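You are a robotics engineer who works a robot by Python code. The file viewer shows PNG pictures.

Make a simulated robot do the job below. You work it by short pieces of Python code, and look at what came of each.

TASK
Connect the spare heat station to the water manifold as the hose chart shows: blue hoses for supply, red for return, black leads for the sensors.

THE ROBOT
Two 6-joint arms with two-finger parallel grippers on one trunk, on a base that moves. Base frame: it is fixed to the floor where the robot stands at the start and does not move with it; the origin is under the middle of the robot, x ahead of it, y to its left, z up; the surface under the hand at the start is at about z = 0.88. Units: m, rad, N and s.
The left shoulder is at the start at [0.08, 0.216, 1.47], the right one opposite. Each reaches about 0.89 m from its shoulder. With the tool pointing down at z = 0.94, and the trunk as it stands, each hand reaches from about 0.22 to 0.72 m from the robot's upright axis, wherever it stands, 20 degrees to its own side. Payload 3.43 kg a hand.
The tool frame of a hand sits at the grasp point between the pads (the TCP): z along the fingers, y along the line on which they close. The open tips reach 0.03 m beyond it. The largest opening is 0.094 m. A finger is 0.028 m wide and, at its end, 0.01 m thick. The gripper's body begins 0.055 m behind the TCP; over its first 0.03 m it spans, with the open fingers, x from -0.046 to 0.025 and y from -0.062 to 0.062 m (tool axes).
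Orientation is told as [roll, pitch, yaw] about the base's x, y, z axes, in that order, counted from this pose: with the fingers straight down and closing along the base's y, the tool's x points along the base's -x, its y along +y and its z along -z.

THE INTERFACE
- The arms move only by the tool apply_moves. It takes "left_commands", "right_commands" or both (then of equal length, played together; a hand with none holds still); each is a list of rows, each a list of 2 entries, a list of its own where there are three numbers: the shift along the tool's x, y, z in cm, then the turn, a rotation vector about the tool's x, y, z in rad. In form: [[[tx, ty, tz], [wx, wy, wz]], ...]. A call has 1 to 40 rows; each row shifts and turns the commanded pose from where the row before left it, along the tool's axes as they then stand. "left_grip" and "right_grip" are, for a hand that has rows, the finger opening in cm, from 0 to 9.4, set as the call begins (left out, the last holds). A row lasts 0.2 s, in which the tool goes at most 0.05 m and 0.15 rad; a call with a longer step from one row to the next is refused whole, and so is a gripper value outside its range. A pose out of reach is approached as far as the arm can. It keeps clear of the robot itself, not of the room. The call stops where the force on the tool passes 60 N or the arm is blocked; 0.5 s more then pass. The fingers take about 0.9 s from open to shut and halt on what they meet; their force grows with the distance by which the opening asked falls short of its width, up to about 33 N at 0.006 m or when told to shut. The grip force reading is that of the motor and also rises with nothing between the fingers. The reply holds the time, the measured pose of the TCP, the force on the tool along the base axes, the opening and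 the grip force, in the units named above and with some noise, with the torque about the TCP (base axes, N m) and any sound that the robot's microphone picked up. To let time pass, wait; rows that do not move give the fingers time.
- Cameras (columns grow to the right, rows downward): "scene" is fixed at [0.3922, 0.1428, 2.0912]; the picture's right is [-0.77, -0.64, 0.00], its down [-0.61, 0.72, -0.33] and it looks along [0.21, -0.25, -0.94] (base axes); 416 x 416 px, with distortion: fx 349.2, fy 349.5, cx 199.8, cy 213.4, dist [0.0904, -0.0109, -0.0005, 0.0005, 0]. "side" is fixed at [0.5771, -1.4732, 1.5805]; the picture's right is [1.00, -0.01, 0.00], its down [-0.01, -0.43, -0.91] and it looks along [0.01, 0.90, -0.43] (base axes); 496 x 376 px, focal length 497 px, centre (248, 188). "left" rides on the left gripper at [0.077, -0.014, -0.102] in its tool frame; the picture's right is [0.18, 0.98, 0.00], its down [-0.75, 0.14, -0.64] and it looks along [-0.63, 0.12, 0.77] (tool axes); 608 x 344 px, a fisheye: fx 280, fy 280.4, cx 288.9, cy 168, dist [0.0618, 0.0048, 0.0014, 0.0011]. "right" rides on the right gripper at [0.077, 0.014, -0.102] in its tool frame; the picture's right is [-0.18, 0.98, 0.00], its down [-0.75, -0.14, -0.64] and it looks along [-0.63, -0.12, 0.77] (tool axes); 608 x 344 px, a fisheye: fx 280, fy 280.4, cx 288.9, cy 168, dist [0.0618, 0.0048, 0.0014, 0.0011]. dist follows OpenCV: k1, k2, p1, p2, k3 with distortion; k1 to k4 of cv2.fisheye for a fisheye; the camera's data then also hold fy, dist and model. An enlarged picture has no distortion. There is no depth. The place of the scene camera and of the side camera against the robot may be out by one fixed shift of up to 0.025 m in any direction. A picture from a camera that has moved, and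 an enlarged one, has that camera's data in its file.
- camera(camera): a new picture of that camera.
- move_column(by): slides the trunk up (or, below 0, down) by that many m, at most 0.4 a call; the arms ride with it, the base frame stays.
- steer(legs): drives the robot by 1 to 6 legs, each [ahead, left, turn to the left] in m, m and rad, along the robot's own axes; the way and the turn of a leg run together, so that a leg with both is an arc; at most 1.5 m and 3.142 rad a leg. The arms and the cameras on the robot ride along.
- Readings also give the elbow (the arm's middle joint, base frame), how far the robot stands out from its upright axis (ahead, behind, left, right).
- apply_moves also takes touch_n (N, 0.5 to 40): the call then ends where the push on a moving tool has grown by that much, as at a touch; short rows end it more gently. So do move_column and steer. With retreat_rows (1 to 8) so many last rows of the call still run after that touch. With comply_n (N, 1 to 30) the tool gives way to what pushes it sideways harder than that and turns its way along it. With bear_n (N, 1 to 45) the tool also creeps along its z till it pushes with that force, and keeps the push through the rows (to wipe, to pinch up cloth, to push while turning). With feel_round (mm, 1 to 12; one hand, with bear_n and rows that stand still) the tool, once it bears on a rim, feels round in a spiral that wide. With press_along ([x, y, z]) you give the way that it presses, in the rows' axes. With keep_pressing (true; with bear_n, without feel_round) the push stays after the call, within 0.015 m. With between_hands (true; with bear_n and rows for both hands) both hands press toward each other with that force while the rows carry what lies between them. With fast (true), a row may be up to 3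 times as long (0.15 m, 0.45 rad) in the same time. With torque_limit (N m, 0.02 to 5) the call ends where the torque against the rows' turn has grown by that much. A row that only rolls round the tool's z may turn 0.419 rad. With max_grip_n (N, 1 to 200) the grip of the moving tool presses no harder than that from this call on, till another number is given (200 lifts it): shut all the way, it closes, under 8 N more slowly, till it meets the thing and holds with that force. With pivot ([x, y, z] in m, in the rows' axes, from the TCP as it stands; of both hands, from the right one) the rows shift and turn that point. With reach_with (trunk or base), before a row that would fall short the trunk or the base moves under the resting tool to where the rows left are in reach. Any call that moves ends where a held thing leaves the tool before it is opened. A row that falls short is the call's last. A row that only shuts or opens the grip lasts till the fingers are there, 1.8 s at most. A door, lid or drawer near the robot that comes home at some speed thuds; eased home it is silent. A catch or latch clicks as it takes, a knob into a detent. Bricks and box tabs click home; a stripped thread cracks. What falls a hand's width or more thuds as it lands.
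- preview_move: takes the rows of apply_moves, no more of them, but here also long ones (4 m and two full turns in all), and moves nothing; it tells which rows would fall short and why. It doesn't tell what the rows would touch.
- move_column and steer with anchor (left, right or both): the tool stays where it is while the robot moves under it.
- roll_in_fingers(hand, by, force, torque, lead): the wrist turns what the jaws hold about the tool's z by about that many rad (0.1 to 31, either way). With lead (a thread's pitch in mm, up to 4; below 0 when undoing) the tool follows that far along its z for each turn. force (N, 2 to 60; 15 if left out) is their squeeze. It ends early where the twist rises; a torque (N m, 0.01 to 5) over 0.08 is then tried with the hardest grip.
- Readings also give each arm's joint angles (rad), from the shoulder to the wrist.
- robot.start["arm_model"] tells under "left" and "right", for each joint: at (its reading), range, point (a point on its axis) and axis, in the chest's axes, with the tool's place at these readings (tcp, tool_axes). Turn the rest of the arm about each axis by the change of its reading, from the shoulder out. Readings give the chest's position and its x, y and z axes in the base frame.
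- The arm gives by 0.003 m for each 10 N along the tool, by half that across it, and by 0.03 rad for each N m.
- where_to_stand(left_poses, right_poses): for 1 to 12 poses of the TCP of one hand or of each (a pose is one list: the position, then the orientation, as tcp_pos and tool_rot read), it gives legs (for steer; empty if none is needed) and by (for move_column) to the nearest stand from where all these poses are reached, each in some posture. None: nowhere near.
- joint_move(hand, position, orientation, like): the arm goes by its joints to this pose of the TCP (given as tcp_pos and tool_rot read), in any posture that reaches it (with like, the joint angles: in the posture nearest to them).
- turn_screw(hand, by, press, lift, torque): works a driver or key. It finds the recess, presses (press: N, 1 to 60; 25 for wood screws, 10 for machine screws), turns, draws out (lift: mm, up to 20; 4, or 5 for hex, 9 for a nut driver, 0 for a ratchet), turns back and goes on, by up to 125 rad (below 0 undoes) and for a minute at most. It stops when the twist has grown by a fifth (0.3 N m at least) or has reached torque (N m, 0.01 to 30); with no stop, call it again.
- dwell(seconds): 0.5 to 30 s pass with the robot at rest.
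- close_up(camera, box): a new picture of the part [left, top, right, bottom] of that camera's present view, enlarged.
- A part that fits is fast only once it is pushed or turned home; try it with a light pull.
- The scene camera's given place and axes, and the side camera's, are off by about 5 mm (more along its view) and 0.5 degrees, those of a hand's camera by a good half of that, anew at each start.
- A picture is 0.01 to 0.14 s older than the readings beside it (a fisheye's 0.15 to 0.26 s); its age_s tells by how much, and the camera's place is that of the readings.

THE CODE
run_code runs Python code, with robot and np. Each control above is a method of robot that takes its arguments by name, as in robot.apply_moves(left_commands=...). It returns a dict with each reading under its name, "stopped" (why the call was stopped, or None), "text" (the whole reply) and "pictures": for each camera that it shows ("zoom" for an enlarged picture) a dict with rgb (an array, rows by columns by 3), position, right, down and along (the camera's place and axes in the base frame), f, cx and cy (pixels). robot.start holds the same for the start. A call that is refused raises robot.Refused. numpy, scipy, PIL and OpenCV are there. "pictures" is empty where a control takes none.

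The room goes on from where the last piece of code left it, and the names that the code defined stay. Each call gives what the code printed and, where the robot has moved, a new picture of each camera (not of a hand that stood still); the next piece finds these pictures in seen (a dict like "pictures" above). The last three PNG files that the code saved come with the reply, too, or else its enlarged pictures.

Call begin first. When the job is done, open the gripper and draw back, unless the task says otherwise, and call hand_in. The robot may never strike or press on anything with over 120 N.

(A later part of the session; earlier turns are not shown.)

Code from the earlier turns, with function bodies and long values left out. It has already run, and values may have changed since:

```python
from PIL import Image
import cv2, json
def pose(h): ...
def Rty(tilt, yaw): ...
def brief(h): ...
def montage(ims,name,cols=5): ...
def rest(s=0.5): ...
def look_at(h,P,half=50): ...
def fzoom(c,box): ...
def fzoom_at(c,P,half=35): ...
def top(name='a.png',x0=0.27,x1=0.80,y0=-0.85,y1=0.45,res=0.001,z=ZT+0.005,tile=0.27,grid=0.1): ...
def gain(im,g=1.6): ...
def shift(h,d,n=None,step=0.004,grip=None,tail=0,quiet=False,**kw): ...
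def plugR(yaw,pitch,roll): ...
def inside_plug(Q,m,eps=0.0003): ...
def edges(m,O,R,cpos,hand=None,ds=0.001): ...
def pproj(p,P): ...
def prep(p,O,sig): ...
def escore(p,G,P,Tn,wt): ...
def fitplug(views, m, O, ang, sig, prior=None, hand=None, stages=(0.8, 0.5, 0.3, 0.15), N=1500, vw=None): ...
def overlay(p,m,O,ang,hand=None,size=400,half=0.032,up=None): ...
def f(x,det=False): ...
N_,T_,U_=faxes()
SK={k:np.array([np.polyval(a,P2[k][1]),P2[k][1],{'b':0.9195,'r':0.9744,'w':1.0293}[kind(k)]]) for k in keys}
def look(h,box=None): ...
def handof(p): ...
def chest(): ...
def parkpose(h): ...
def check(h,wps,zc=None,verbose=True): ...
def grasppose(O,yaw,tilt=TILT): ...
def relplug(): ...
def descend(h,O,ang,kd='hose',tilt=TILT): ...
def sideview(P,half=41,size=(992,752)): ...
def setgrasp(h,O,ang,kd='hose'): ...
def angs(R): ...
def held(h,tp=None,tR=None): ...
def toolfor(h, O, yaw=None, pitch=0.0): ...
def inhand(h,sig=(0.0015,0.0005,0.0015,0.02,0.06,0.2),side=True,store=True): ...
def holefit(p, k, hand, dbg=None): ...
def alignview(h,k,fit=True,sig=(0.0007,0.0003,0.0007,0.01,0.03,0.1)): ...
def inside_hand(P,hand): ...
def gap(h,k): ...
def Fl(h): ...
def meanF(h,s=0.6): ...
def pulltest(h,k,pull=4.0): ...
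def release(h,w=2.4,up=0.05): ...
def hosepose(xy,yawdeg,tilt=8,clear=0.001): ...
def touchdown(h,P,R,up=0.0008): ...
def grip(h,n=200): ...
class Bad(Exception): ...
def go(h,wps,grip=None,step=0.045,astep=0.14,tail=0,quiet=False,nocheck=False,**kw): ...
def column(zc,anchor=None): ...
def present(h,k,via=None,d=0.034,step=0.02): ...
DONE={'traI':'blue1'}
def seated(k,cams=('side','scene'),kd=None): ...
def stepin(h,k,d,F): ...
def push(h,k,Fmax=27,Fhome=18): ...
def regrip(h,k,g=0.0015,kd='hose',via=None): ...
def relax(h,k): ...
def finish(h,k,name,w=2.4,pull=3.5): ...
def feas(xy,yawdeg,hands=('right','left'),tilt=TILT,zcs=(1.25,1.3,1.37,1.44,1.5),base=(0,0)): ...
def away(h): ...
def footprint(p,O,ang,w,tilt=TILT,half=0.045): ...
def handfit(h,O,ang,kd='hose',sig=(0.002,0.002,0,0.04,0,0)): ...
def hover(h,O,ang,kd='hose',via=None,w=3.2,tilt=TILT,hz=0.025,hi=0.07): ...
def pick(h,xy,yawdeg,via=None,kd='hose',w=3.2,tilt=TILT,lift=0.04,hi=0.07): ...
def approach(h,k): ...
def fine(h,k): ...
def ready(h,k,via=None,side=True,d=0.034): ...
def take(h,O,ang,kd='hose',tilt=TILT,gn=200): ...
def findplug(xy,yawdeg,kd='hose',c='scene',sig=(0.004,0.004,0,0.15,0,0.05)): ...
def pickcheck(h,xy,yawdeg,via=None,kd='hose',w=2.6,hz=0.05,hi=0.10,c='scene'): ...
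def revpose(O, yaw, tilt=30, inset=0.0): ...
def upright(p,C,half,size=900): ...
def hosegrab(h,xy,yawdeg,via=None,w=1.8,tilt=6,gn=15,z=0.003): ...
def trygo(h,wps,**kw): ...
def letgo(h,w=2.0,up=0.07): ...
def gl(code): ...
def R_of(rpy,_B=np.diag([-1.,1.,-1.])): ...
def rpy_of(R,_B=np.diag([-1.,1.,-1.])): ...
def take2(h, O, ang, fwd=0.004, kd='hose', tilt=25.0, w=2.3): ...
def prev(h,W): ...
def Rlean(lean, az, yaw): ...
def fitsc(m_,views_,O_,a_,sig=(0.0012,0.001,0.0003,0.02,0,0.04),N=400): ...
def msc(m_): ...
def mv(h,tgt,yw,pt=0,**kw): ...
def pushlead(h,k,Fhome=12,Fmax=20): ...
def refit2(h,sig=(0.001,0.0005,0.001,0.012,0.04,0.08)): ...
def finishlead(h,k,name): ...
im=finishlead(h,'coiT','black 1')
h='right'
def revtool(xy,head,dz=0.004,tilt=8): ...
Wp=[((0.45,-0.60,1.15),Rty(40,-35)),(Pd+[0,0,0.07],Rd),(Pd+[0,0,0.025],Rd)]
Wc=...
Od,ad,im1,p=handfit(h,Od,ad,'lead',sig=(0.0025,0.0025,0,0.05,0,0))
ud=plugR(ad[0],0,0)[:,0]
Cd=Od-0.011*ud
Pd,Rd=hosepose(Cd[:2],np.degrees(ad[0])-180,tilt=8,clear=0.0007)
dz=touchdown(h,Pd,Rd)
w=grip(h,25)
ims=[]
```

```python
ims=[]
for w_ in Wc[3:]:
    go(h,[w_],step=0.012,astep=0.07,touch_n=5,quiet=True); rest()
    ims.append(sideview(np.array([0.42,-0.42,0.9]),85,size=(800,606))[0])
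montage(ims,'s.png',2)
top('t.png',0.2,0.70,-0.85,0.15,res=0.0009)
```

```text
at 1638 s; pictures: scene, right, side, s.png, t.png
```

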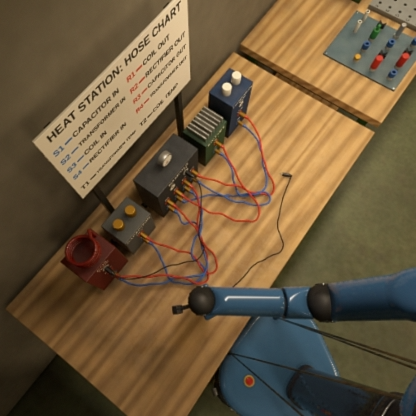

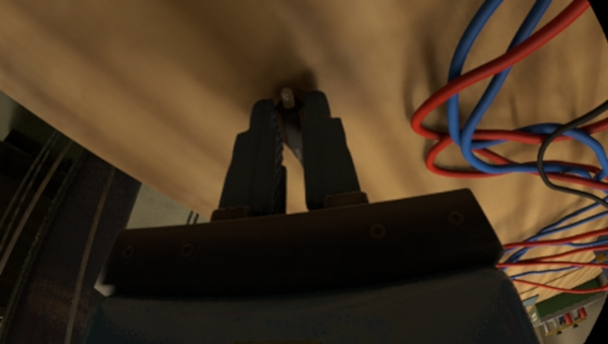

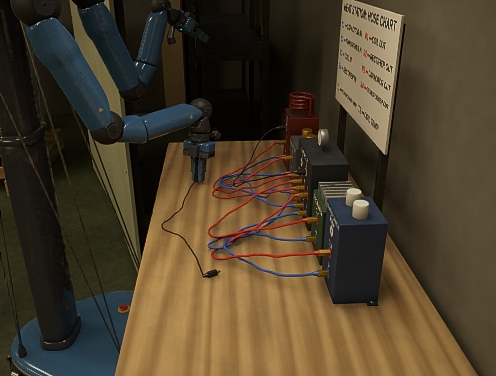

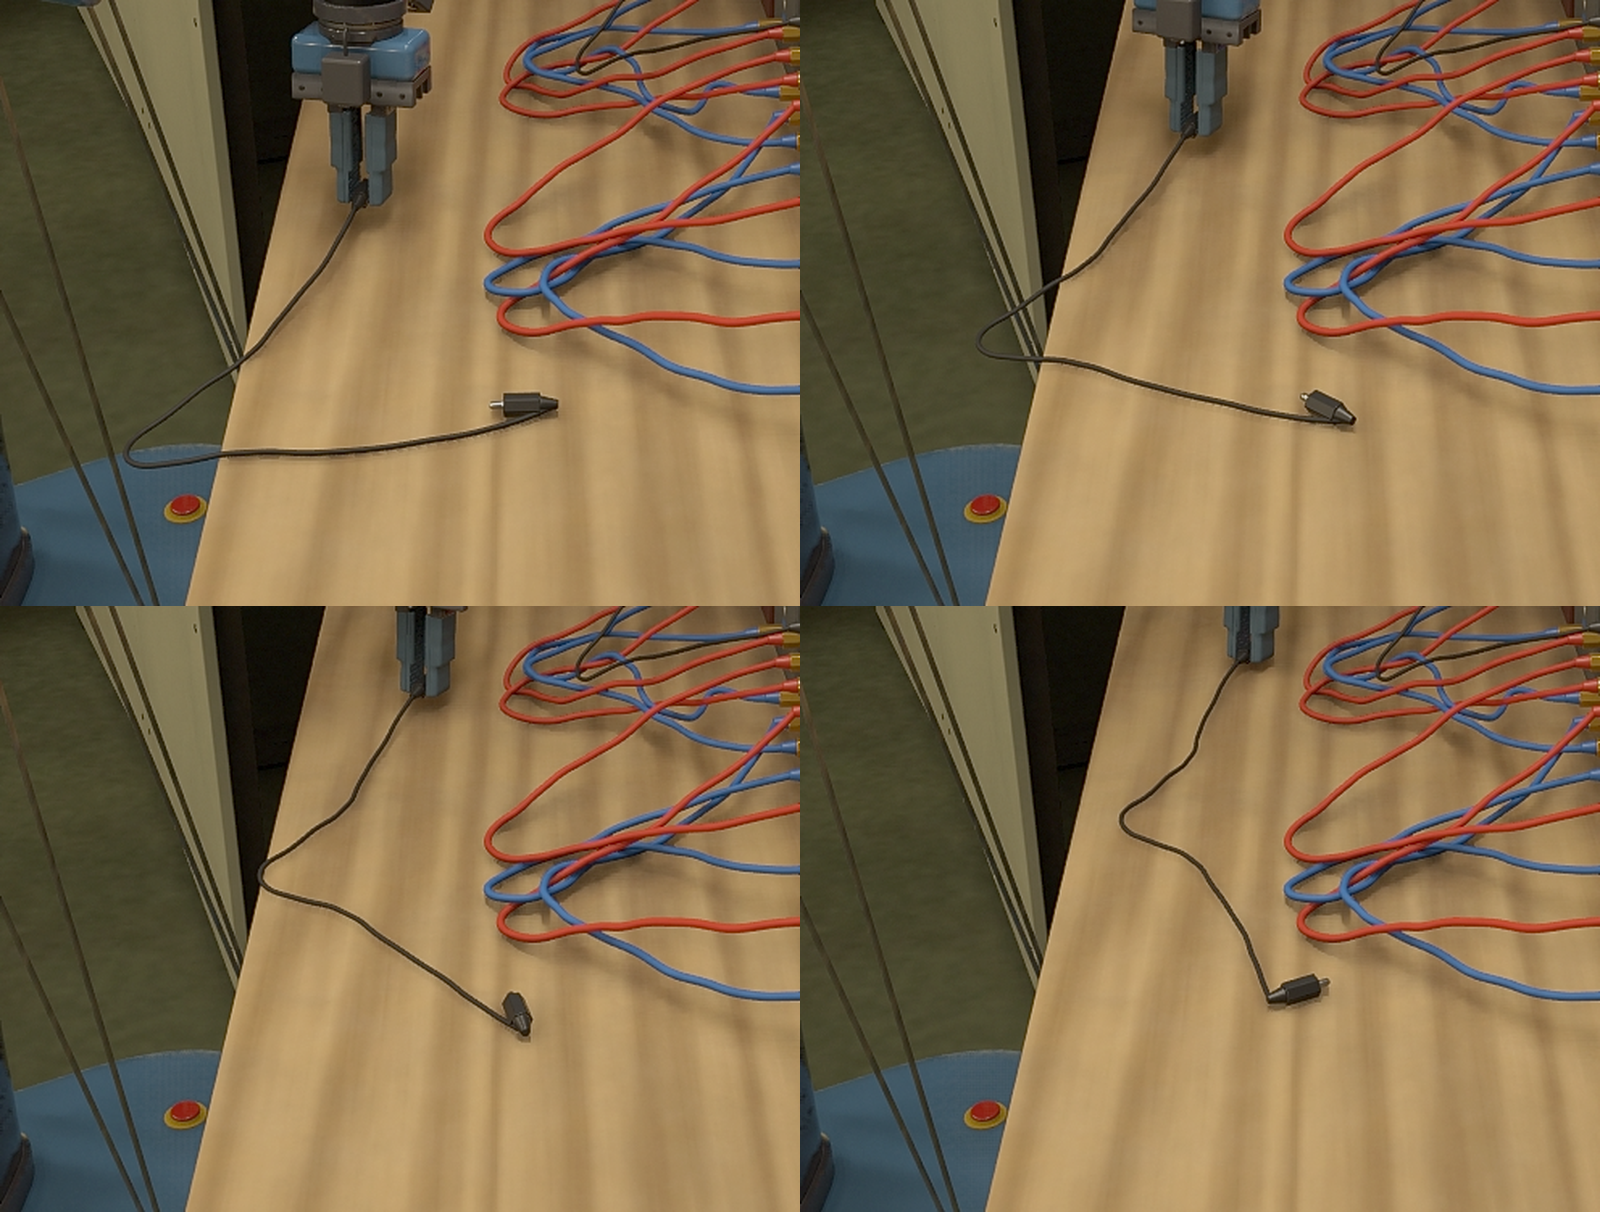

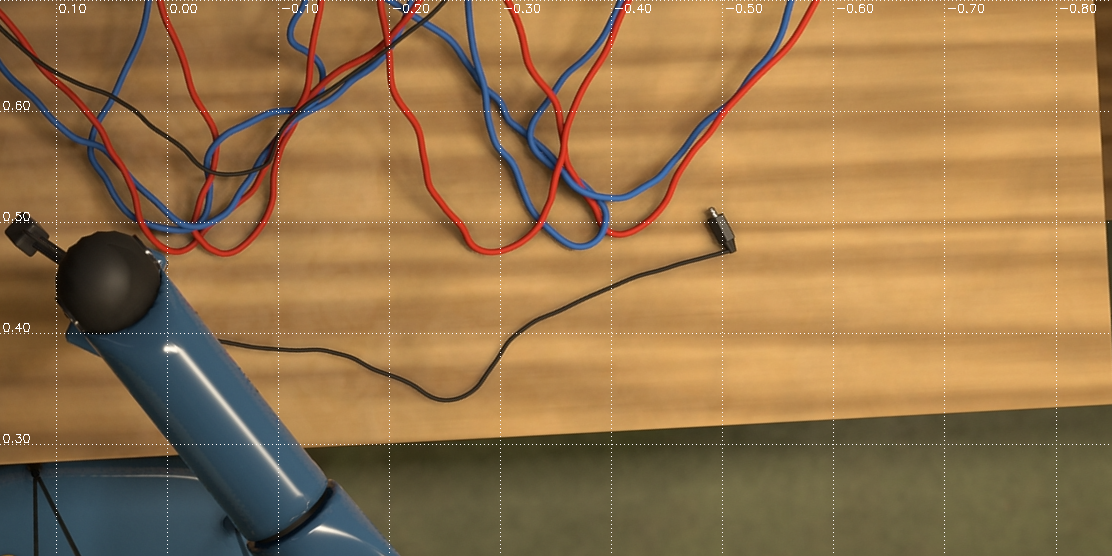

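```python
go(h,[revtool((0.42,0.09),66,0.004)],step=0.008,astep=0.07,touch_n=5,quiet=True); rest()
r=shift(h,[0,0,-0.008],step=0.001,touch_n=2.5,quiet=True); rest(); shift(h,[0,0,0.0008],n=1,quiet=True)
letgo(h,w=2.6,up=0.03); rest()
go(h,[((0.46,-0.08,1.0),Rty(20,-70)),((0.48,-0.33,1.14),Rty(40,-25)),((0.44,-0.52,1.26),Rty(50,-30)),parkpose(h)],quiet=True); rest()
top('t.png',0.2,0.70,-0.7,0.2,res=0.0009)
```

```text
at 1651 s; pictures: scene, right, side, t.png
```

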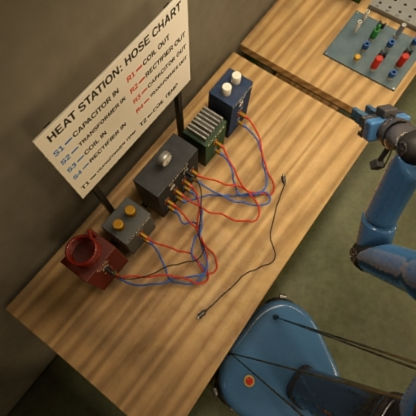

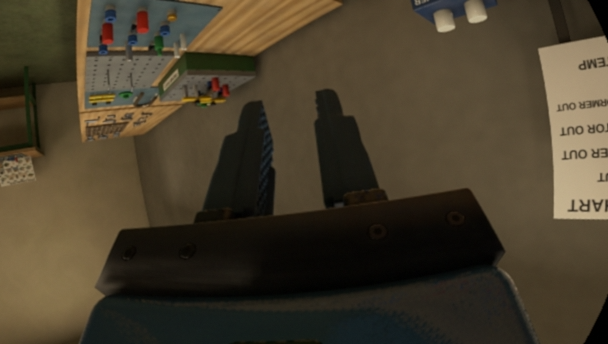

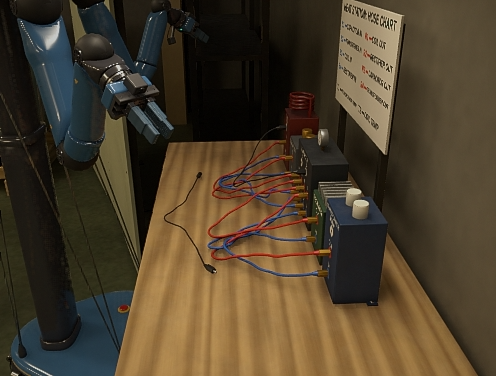

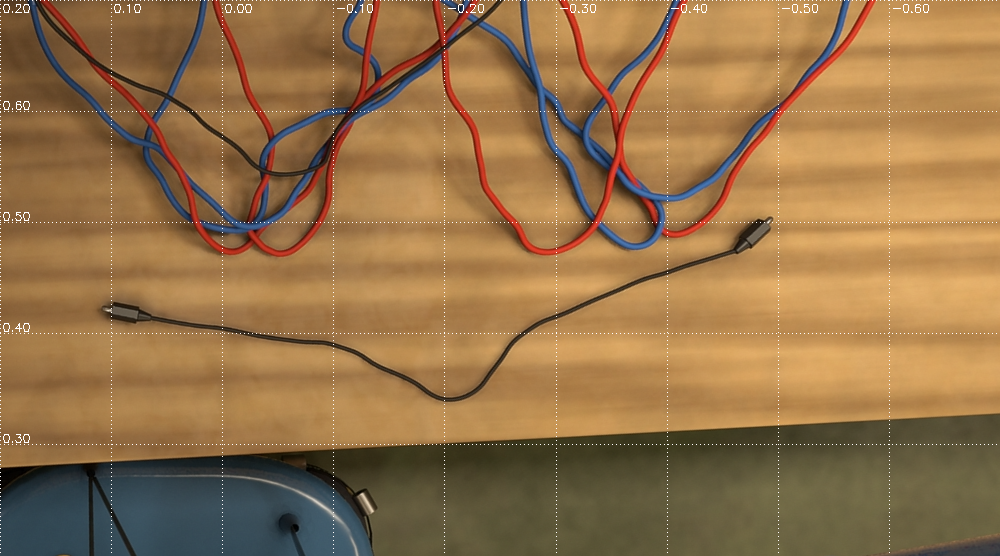

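```python
column(1.505); rest()
h='left'
O,ang,im0=findplug((0.418,0.087),80,'lead')
P,R=grasppose(O,ang[0])
via=[((0.48,0.28,1.2),Rty(45,10)),((0.47,0.15,0.99),Rty(27,60))]
assert check(h,via+[(P+[0,0,0.04],R),(P,R)]); prev(h,via+[(P+[0,0,0.04],R),(P,R)])
O,ang,im1,p=hover(h,O,ang,'lead',via=via,w=2.7,hi=0.04)
im2=take(h,O,ang,'lead')
shift(h,[0,0,0.008],step=0.004,quiet=True); rest()
h='right'
Ob,ab,ims=pickcheck(h,(0.49,-0.479),-45,via=[((0.48,-0.47,1.14),Rty(42,-35))],kd='lead',w=2.5,hz=0.03,hi=0.07)
montage([cv2.resize(i,(400,400)) for i in [im0,im1,im2]+ims],'a.png',3)
```

```text
chest 1.5039 None []
plug [0.4212 0.0999 0.8865] [78.6  0.  -0.9] score 0.63
check left err 0.000 margin (np.float64(0.04), 3) elbow z 9.00 end q [-0.62  0.11  0.    1.43 -0.4  -1.71  1.97]
left every row is in reach
hand fit [0.4219 0.0983 0.8865] [78.4  0.  -0.9] score 0.54 moved [ 0.7 -1.5  0. ]
touch z-P 0.1 mm [-0.4, 0.3, 1.2]
hand fit [0.423  0.0984 0.8865] [78.7  0.  -0.9] score 0.63 moved [1.  0.1 0. ]
dz 0.6; to go along -0.9, left -2.5 mm; yaw off 0.3
left pos [0.4192 0.0725 0.914 ] rpy(deg) [  0.2 -25.2  78.5] F [-0.7, -0.7, 0.3] w 0.0144 gf 33.0
grasp O tool [-12.   0.  36.]
plug [ 0.4984 -0.4875  0.8865] [-47.3   0.   -0.2] score 0.66
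hand fit [ 0.4977 -0.4836  0.8871] [-47.4  -2.2   0.3] score 0.64 moved [-0.7  4.   0.5]
at 1670 s; pictures: scene, right, left, side, a.png
```

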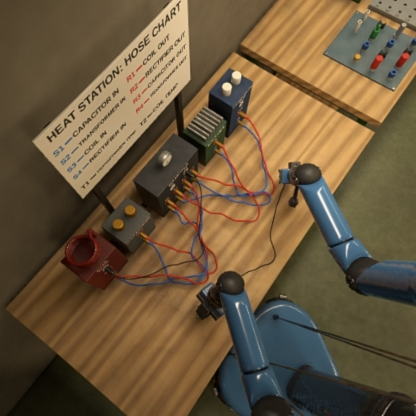

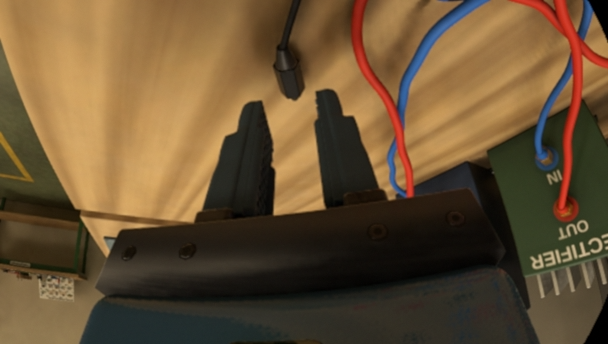

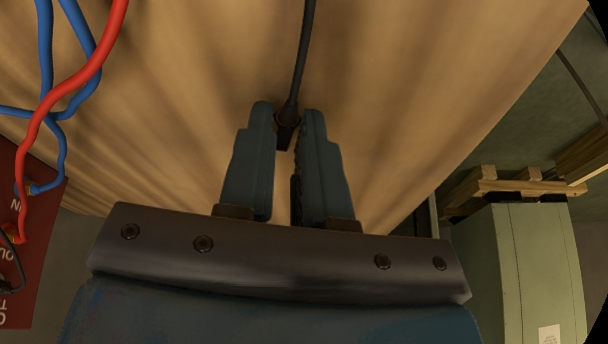

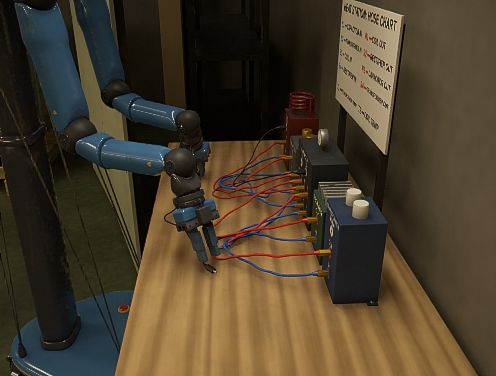

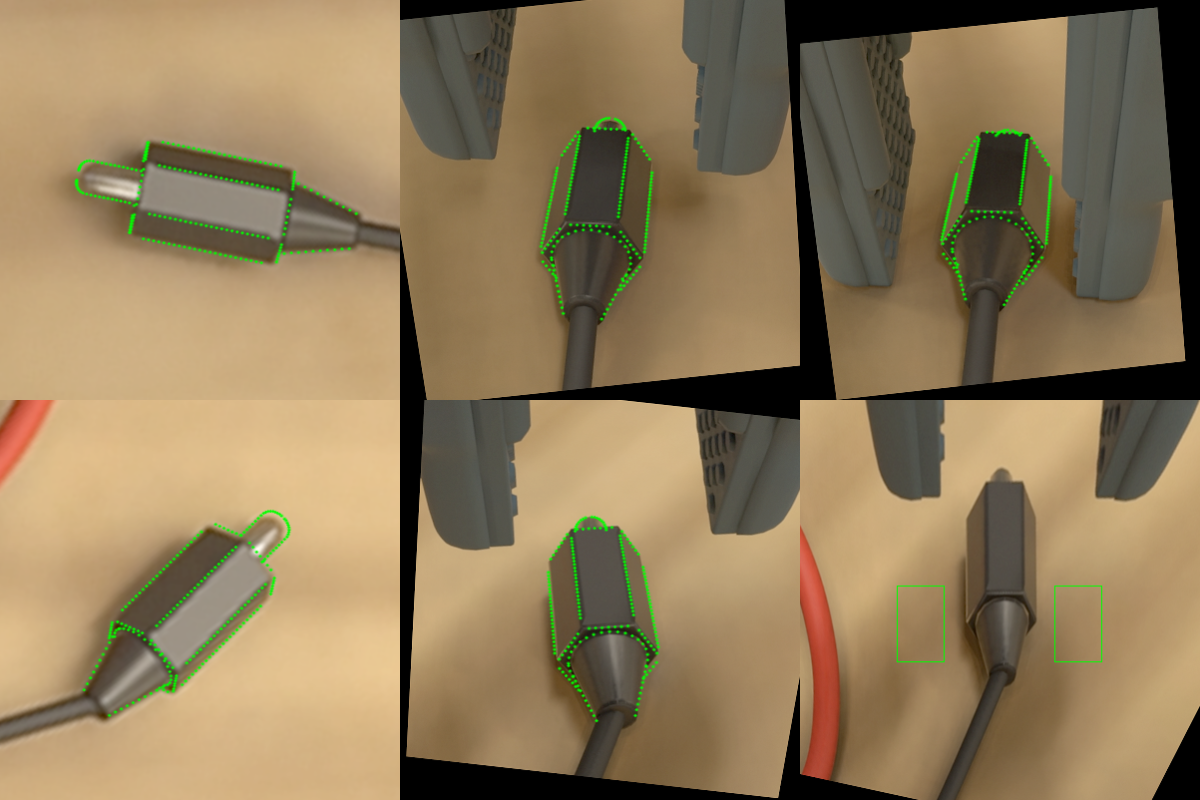

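```python
im2=take('right',Ob,ab,'lead')
shift('right',[0,0.003,0.03],step=0.01,quiet=True); rest()
mv('left',(0.45,0.06,0.93),60)
mv('right',(0.51,-0.47,1.0),-35)
mv('left',(0.50,0.0,1.03),30,5)
mv('right',(0.58,-0.49,1.06),-20)
mv('left',(0.58,-0.07,1.075),15,3)
mv('right',(0.64,-0.53,1.06),-8)
for zc in (1.30,1.33,1.36,1.40):
    print(zc)
    check('left',[pose('left'),toolfor('left',np.array([0.66,-0.15,1.06])),toolfor('left',SK['T1']-0.03*N_),toolfor('left',SK['T1'])],zc=zc)
    check('right',[pose('right'),toolfor('right',SK['traT']-0.03*N_),toolfor('right',SK['traT'])],zc=zc)
im,z=sideview(np.array([0.55,-0.28,0.99]),85); Image.fromarray(im).save('s.png')
```

```text
touch z-P -1.4 mm [-0.3, 0.8, 0.8]
hand fit [ 0.4965 -0.4832  0.8871] [-47.4  -2.2   0.3] score 0.61 moved [-1.2  0.3  0. ]
dz -0.1; to go along -2.3, left -0.3 mm; yaw off 0.0
right pos [ 0.4788 -0.4631  0.9138] rpy(deg) [  0.1 -25.  -47.4] F [-0.4, -0.6, 0.6] w 0.0145 gf 33.0
grasp O tool [-13.    0.   35.6]
left (0.45, 0.06, 0.93) [-0.2 -0.6 -0.1]
right (0.51, -0.47, 1.0) [-0.7  0.2 -1.9]
left (0.5, 0.0, 1.03) [-1.1 -0.3  0.1]
right (0.58, -0.49, 1.06) [ 0.   0.7 -0.6]
left (0.58, -0.07, 1.075) [ 0.6  0.2 -0.5]
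right (0.64, -0.53, 1.06) [ 0.3  0.7 -0.3]
1.3
check left err 0.000 margin (np.float64(-0.11), 5) elbow z 1.00 end q [-0.6   1.16  0.    0.7  -0.26 -1.5   0.63]
check right err 0.000 margin (np.float64(0.09), 5) elbow z 1.01 end q [ 0.54  1.1   0.    0.8   0.26 -1.5  -0.56]
1.33
check left err 0.000 margin (np.float64(-0.05), 5) elbow z 1.03 end q [-0.6   1.13  0.    0.65 -0.26 -1.44  0.64]
check right err 0.000 margin (np.float64(0.15), 5) elbow z 1.05 end q [ 0.54  1.07  0.    0.77  0.26 -1.44 -0.58]
1.36
check left err 0.000 margin (np.float64(0.01), 5) elbow z 1.06 end q [-0.6   1.12  0.    0.58 -0.27 -1.36  0.67]
check right err 0.000 margin (np.float64(0.21), 5) elbow z 1.07 end q [ 0.54  1.05  0.    0.71  0.27 -1.37 -0.6 ]
1.4
check left err 0.000 margin (np.float64(0.1), 5) elbow z 1.10 end q [-0.6   1.14  0.    0.41 -0.28 -1.21  0.71]
check right err 0.000 margin (np.float64(0.31), 5) elbow z 1.11 end q [ 0.54  1.05  0.    0.59  0.27 -1.25 -0.63]
at 1696 s; pictures: scene, right, left, side, s.png
```

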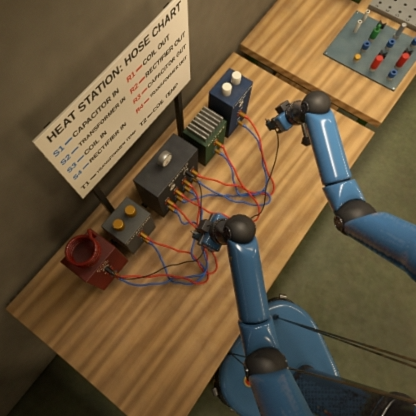

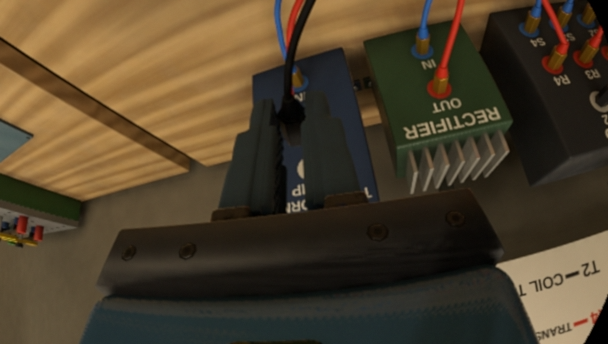

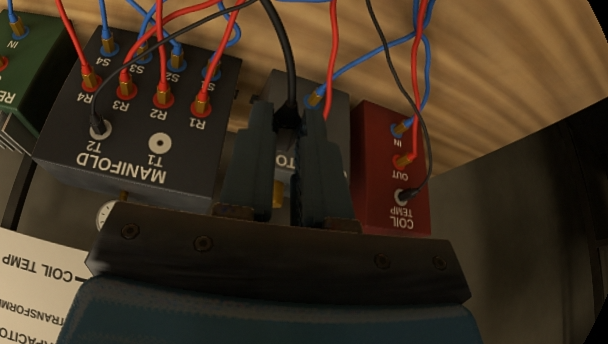

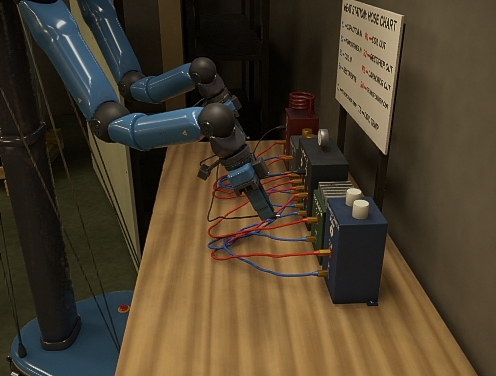

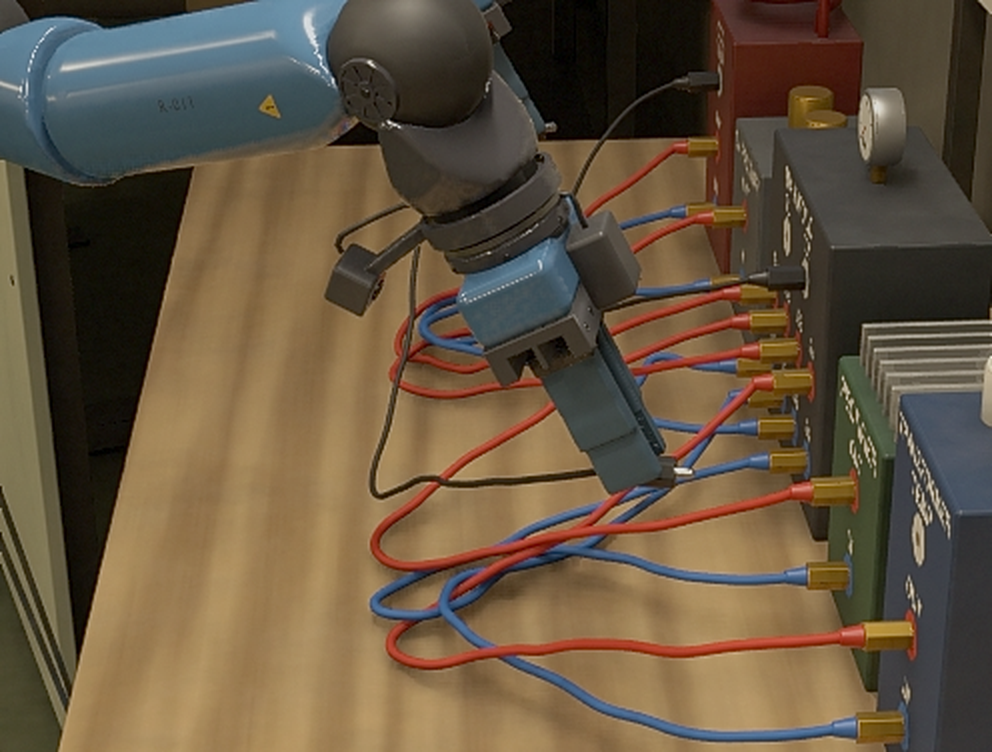

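```python
column(1.42,anchor='both'); rest()
mv('left',(0.655,-0.135,1.055),5)
check('left',[pose('left')],zc=1.34); check('right',[pose('right')],zc=1.34)
column(1.34,anchor='both'); rest(); print(brief('left')); print(brief('right'))
h='right'
ims=ready(h,'traT',d=0.030); print(meanF(h))
montage([cv2.resize(gain(i,1.3),(480,480)) for i in ims],'a.png',4)
```

```text
chest 1.4193 None []
left (0.655, -0.135, 1.055) [-0.2 -0.8  0.5]
check left err 0.000 margin (np.float64(0.21), 5) elbow z 1.12 end q [-0.66  0.86  0.    1.28 -0.3  -1.79  0.64]
check right err 0.000 margin (np.float64(0.17), 5) elbow z 1.07 end q [ 0.59  0.71  0.    1.57  0.22 -1.84 -0.35]
chest 1.3392 None []
left pos [ 0.6272 -0.1379  1.0843] rpy(deg) [ -0.3 -25.3   5.4] F [0.2, 0.2, 0.4] w 0.0144 gf 33.4
right pos [ 0.6114 -0.525   1.0845] rpy(deg) [  0.4 -27.2  -8.1] F [-0.2, 0.1, 0.0] w 0.0145 gf 33.0
right pos [ 0.7027 -0.5502  1.0546] rpy(deg) [ -0.3 -27.2   3. ] F [0.2, -0.2, 0.1] w 0.0145 gf 32.9
guess score 0.00 O tool [-13.    0.   35.6] tip tool [-21.9  -0.   40.1] ang [2.9 0.  0.1] tip [ 0.7408 -0.5478  1.0282]
hand score 0.61 O tool [-13.9  -0.   36.6] tip tool [-22.8  -0.3  41. ] ang [1.3 0.8 2.7] tip [ 0.742  -0.5481  1.0279]
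side score 0.68 O tool [-14.7  -0.1  36.8] tip tool [-23.8  -0.3  41. ] ang [1.3 1.9 3.6] tip [ 0.7429 -0.548   1.0283]
front face ahead of TCP 29.1 mm
squared up
 hole score 0.75 vis 0.33 off map (left -1.2, up -1.1); tip->hole: ahead 18.1 left -0.4 up 0.7 mm; yaw 0.1 pitch -0.0
 hole score 0.76 vis 0.23 off map (left 0.0, up 0.2); tip->hole: ahead 4.5 left -0.2 up 0.5 mm; yaw 0.1 pitch 0.0
[1.1 0.  0.6]
at 1709 s; pictures: scene, right, left, side, a.png
```

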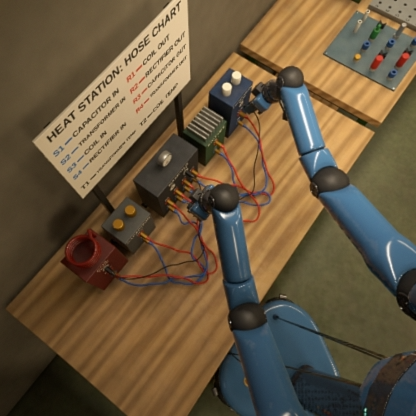

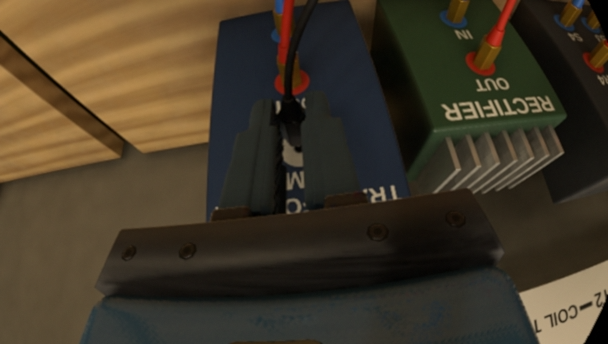

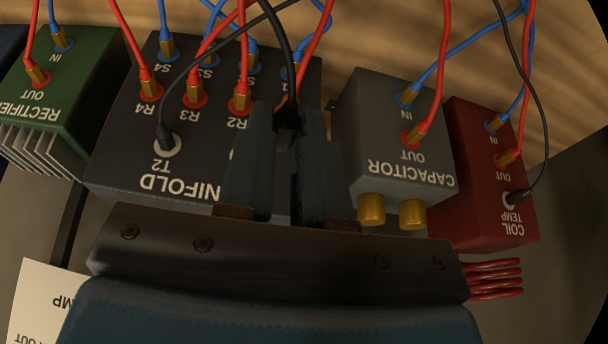

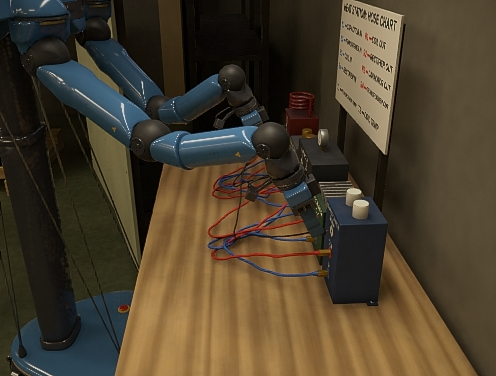

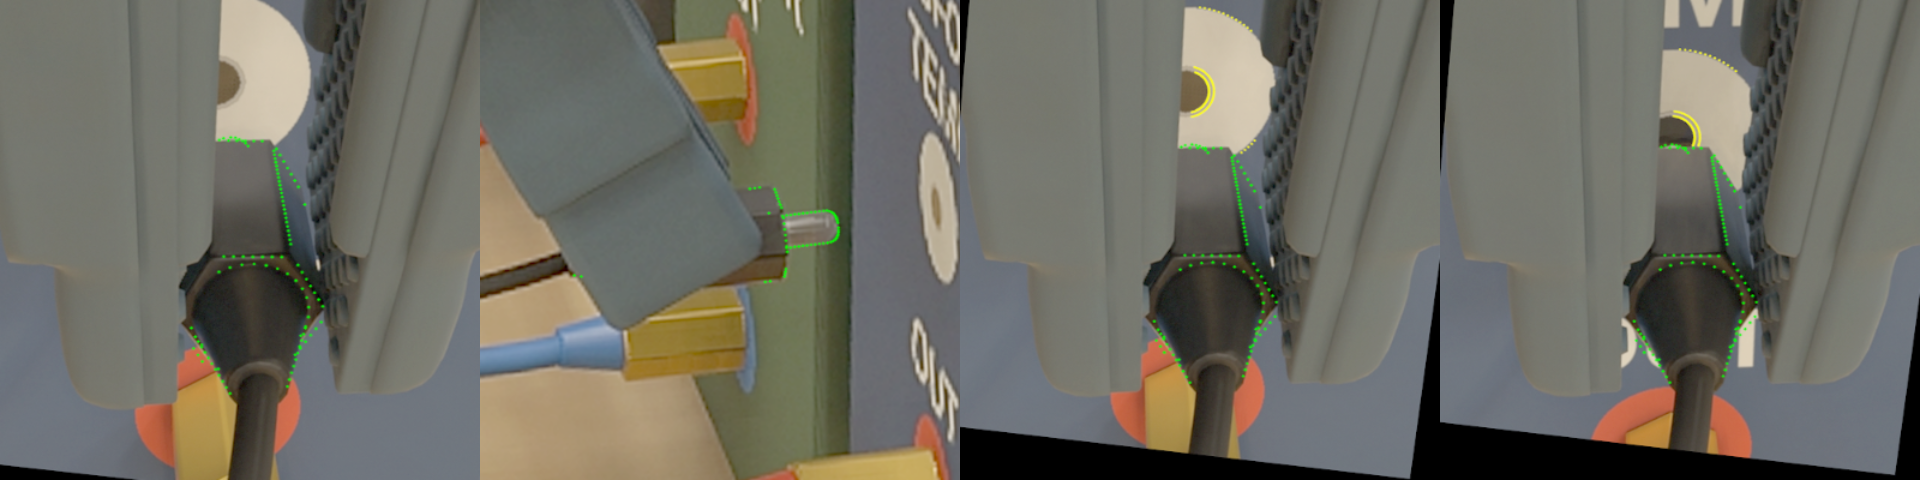

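```python
im=finishlead(h,'traT','black 2')
p_,R_=pose(h)
go(h,[((0.60,-0.56,1.11),Rty(42,-10)),parkpose(h)],quiet=True); rest()
ims0=seated('traT')
h='left'
ims=ready(h,'T1',d=0.030); print(meanF(h))
montage([cv2.resize(gain(i,1.3),(450,450)) for i in [im]+ims0+ims],'a.png',4)
```

```text
in: gap 9.2 [-3.9  0.4  0.2] 
  push: gap 7.1 [-7.1  0.6 -1. ] 
  push: gap 6.1 [-8.1  0.6 -0.5] 
  push: gap 4.6 [-10.8   0.7  -0.6] 
  push: gap 2.9 [-7.6  0.9 -0.2] ['heard: snap']
  push: gap 2.0 [-9.8  1.8 -1.5] 
  push: gap 2.0 [-14.    1.6  -0.6] 
  push: gap 2.0 [-17.3   2.6  -0.6] 
  pull: gap 1.9 [-8.2  1.1 -0.1]
  pull: gap 1.9 [-2.4 -0.3  0.3]
  pull: gap 2.0 [ 2.7 -1.1  1.7]
  relaxed: gap 2.0 [ 2.   1.8 -0.1]
right pos [ 0.6982 -0.5512  1.1066] rpy(deg) [  0.2 -26.3   4.6] F [0.0, -0.3, 0.0] w 0.0236 gf 0.1 | err mm [-1.4 -0.3 -0.5]
traT side gap -0.7 pitch 1.8 sc 0.49 | scene gap 0.6 pitch -0.9 sc 0.57
left pos [ 0.6825 -0.1564  1.0572] rpy(deg) [ -0.3 -25.2   2.9] F [0.8, -1.2, 0.0] w 0.0144 gf 33.6
guess score 0.00 O tool [-12.   0.  36.] tip tool [-21.1   0.   40.2] ang [ 2.8 -0.  -1.1] tip [ 0.7194 -0.1545  1.0306]
hand score 0.59 O tool [-13.7  -1.   37.9] tip tool [-22.7  -1.   42.2] ang [ 3.  -0.5  5. ] tip [ 0.7217 -0.1554  1.0295]
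side score 0.58 O tool [-11.1  -1.   36. ] tip tool [-20.1  -1.   40.3] ang [3.  0.  4.9] tip [ 0.7186 -0.1555  1.0302]
front face ahead of TCP 28.5 mm
 hole score 0.77 vis 0.19 off map (left -1.5, up 1.4); tip->hole: ahead 17.6 left -0.3 up 1.2 mm; yaw -0.0 pitch -0.5
 hole score 0.77 vis 0.15 off map (left -0.1, up -0.3); tip->hole: ahead 4.3 left 0.6 up -0.3 mm; yaw -0.0 pitch -0.5
[-0.1 -0.1 -0.2]
at 1736 s; pictures: scene, right, left, side, a.png
```

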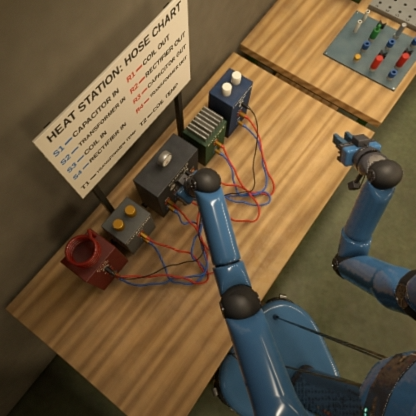

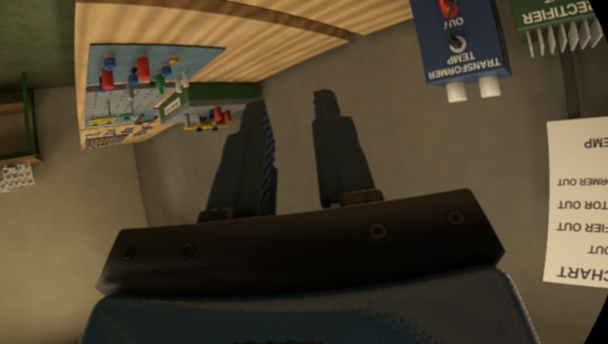

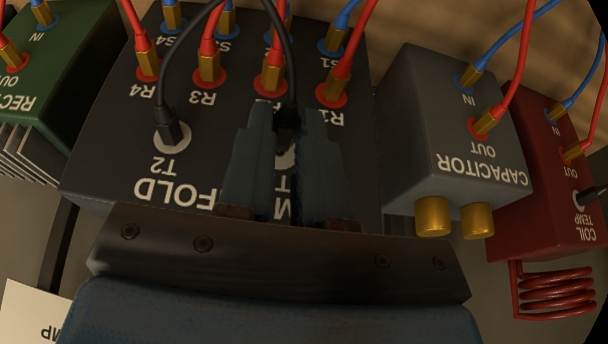

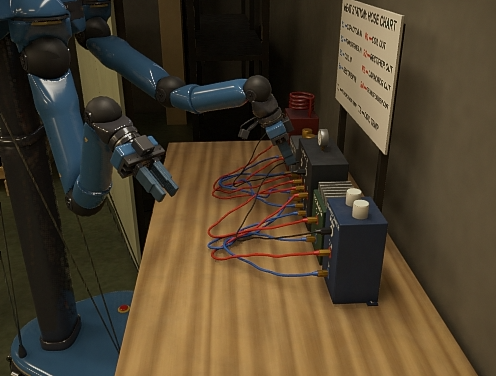

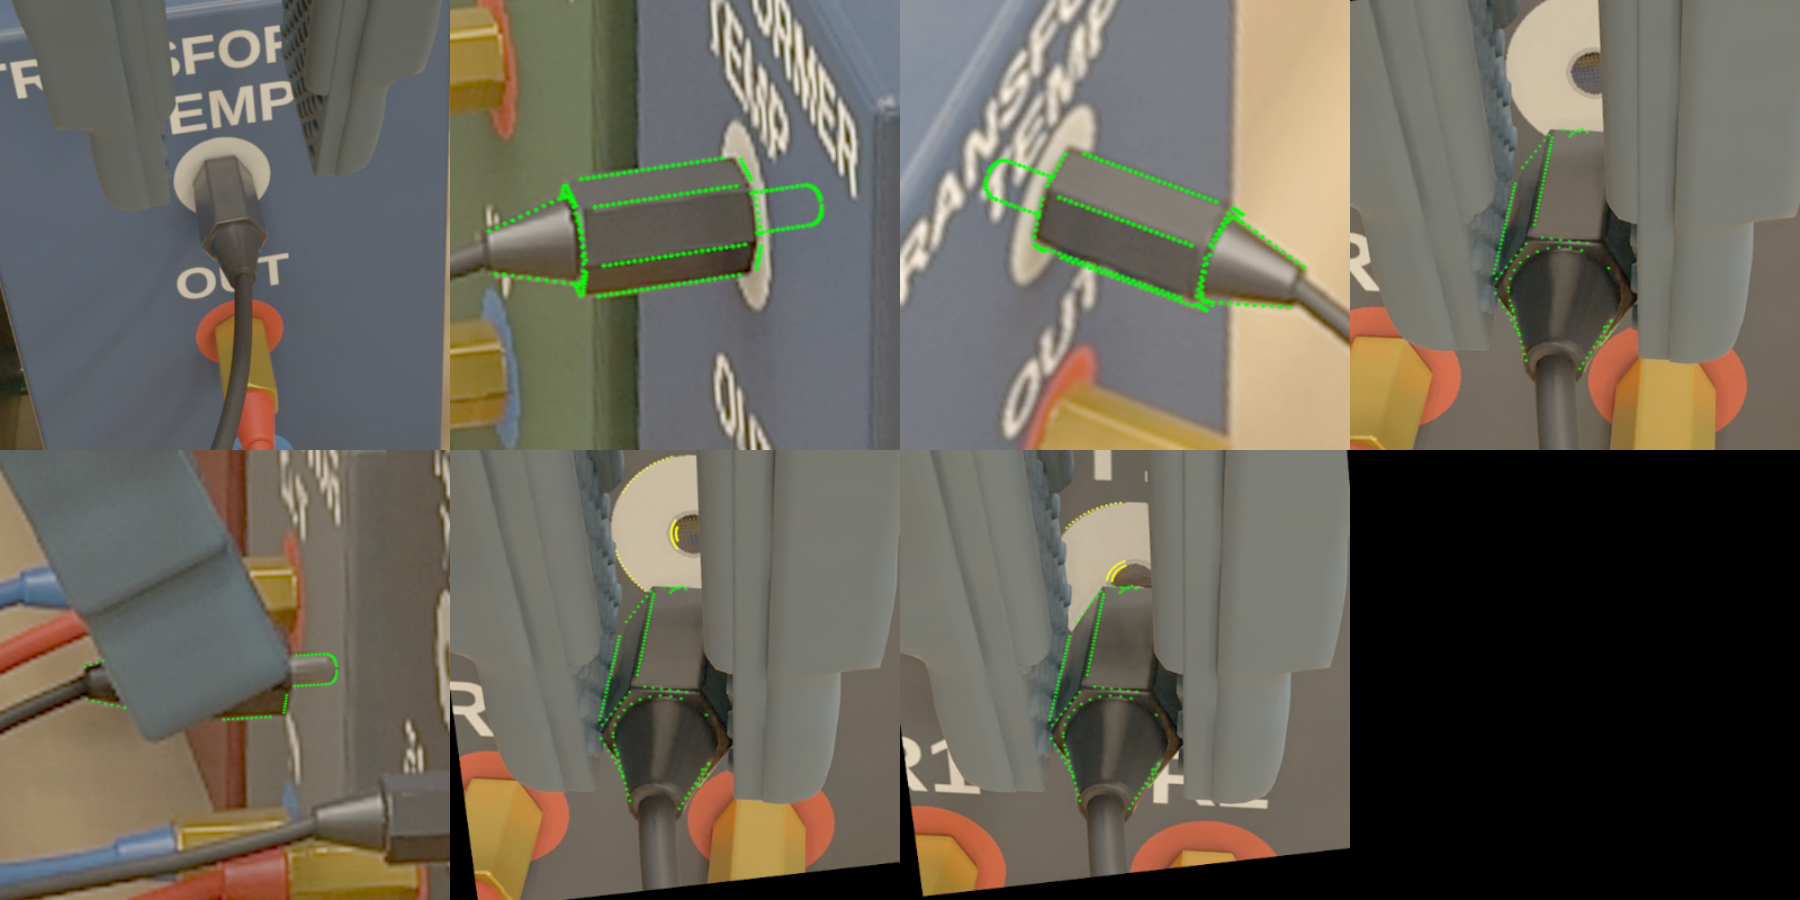

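```python
im=finishlead(h,'T1','black 2')
go(h,[((0.62,-0.12,1.12),Rty(38,0))],quiet=True); rest()
ims0=seated('T1',cams=('side',))
montage([cv2.resize(gain(i,1.3),(600,600)) for i in [im]+ims0],'a.png',4)
```

```text
in: gap 5.6 [-1.8  1.6 -1.4] 
  push: gap 5.5 [-4.8  0.9 -2.1] 
  push: gap 4.0 [-5.2  2.7 -2.4] 
  push: gap 3.7 [-6.   2.5 -1.5] 
  push: gap 2.4 [-9.3  3.2 -2.1] 
  push: gap 1.5 [-10.7   1.7  -2.1] 
  push: gap -1.9 [-8.3  0.7 -2.7] ['heard: snap']
  push: gap -2.0 [-12.1   1.   -1.7] 
  push: gap -2.1 [-16.2   2.   -1.6] 
  pull: gap -2.0 [-6.3  0.9 -1.5]
  pull: gap -2.1 [-1.9  0.6 -2.3]
  pull: gap -2.1 [ 3.3  0.2 -2.1]
  relaxed: gap -2.1 [ 3.7 -0.4 -0.5]
left pos [ 0.6827 -0.1563  1.1067] rpy(deg) [ -0.2 -25.2   2.9] F [0.3, 0.4, -0.5] w 0.0234 gf 0.1 | err mm [-1.1 -0.8 -0.2]
T1 side gap 0.2 pitch 1.3 sc 0.49
at 1760 s; pictures: scene, left, side, a.png
```

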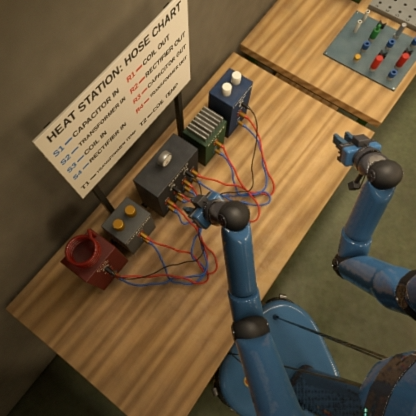

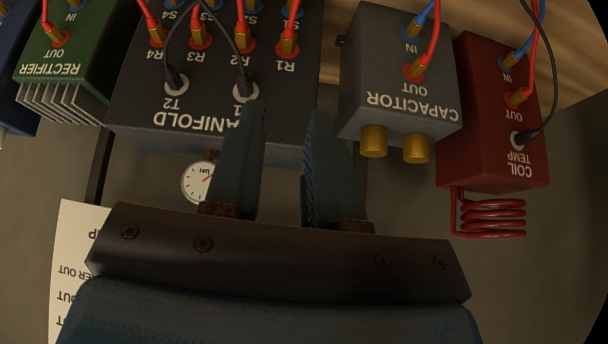

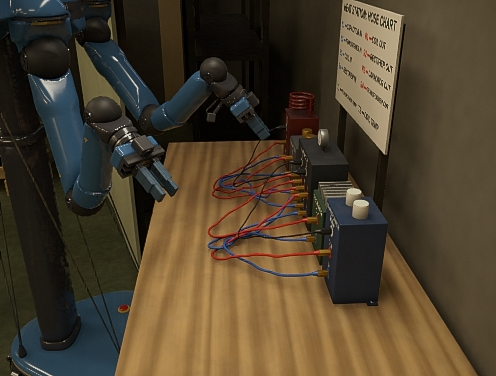

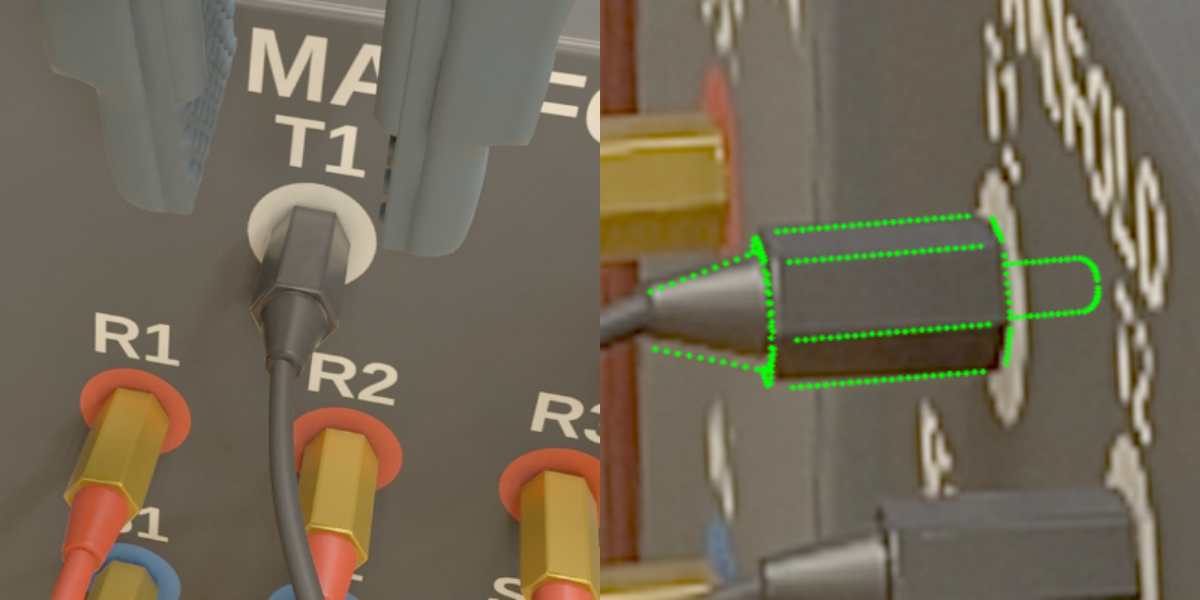

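```python
column(1.40); rest()
go('left',[((0.58,0.10,1.19),Rty(48,10)),((0.48,0.45,1.2),Rty(52,25)),parkpose('left')],quiet=True); rest()
column(1.47); robot.dwell(seconds=5); rest()
allims=[]
for k in ('S1','S2','S3','S4','R1','R2','R3','R4','T1','T2','capI','capO','coiI','coiO','coiT','recI','recO','traI','traO','traT'):
    ii=seated(k); z=fzoom_at('side',SK[k]-0.012*N_,41); t=cv2.resize(upright(z,SK[k]-0.012*N_,0.03,size=360),(360,252)); cv2.putText(t,k,(5,22),0,0.8,(255,255,0),2); allims.append(t)
montage(allims,'a.png',5)
top('t.png',0.40,0.80,-0.68,0.28,res=0.0005,z=0.92,tile=0.2,grid=1.0)
zc_=fzoom('scene',[25,0,200,200]); Image.fromarray(cv2.resize(zc_['rgb'],(875,1000),interpolation=cv2.INTER_CUBIC)).save('c.png')
print(DONE)
```

```text
chest 1.4008 None []
chest 1.4699 None []
S1 side gap 0.8 pitch -1.2 sc 0.63 | scene gap 0.8 pitch 1.0 sc 0.63
S2 side gap 0.4 pitch 2.5 sc 0.49 | scene gap 0.7 pitch -0.9 sc 0.56
S3 side gap 0.6 pitch 0.6 sc 0.56 | scene gap 0.4 pitch 0.7 sc 0.59
S4 side gap 0.3 pitch 0.4 sc 0.56 | scene gap 0.5 pitch 0.3 sc 0.57
R1 side gap 0.0 pitch -3.5 sc 0.53 | scene gap 0.4 pitch -0.9 sc 0.56
R2 side gap 0.2 pitch -0.5 sc 0.53 | scene gap 0.3 pitch -1.1 sc 0.52
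R3 side gap 1.1 pitch -2.8 sc 0.56 | scene gap 0.8 pitch -0.3 sc 0.54
R4 side gap -0.1 pitch 0.6 sc 0.53 | scene gap 0.2 pitch -1.4 sc 0.57
T1 side gap 0.2 pitch 0.5 sc 0.47 | scene gap 0.4 pitch 0.2 sc 0.52
T2 side gap 0.2 pitch 3.1 sc 0.46 | scene gap -0.3 pitch -1.5 sc 0.53
capI side gap 0.5 pitch 2.5 sc 0.56 | scene gap 1.1 pitch -1.9 sc 0.58
capO side gap 0.1 pitch -1.7 sc 0.56 | scene gap 0.6 pitch 0.3 sc 0.56
coiI side gap 1.1 pitch -1.7 sc 0.55 | scene gap 1.3 pitch -1.1 sc 0.53
coiO side gap 0.0 pitch 0.0 sc 0.57 | scene gap 0.5 pitch -0.6 sc 0.52
coiT side gap 0.4 pitch 2.7 sc 0.50 | scene gap 1.1 pitch -2.3 sc 0.63
recI side gap -0.2 pitch 0.6 sc 0.59 | scene gap 0.4 pitch -0.2 sc 0.58
recO side gap -0.3 pitch 1.0 sc 0.55 | scene gap -0.3 pitch -0.6 sc 0.60
traI side gap 0.1 pitch 0.7 sc 0.57 | scene gap 1.0 pitch -1.1 sc 0.57
traO side gap -0.3 pitch -0.4 sc 0.56 | scene gap -0.2 pitch 0.4 sc 0.54
traT side gap -0.6 pitch 1.5 sc 0.48 | scene gap 0.6 pitch -0.3 sc 0.56
{'traI': 'blue1', 'S2': 'blue1', 'S1': 'blue2', 'capI': 'blue2', 'recI': 'blue3', 'S4': 'blue3', 'S3': 'blue4', 'coiI': 'blue4', 'R4': 'red1', 'traO': 'red1', 'R3': 'red2', 'capO': 'red R3', 'R1': 'red 2', 'coiO': 'red 2', 'R2': 'red 1', 'recO': 'red 1', 'T2': 'black 1', 'coiT': 'black 1', 'traT': 'black 2', 'T1': 'black 2'}
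at 1774 s; pictures: scene, right, left, side, a.png, t.png, c.png
```

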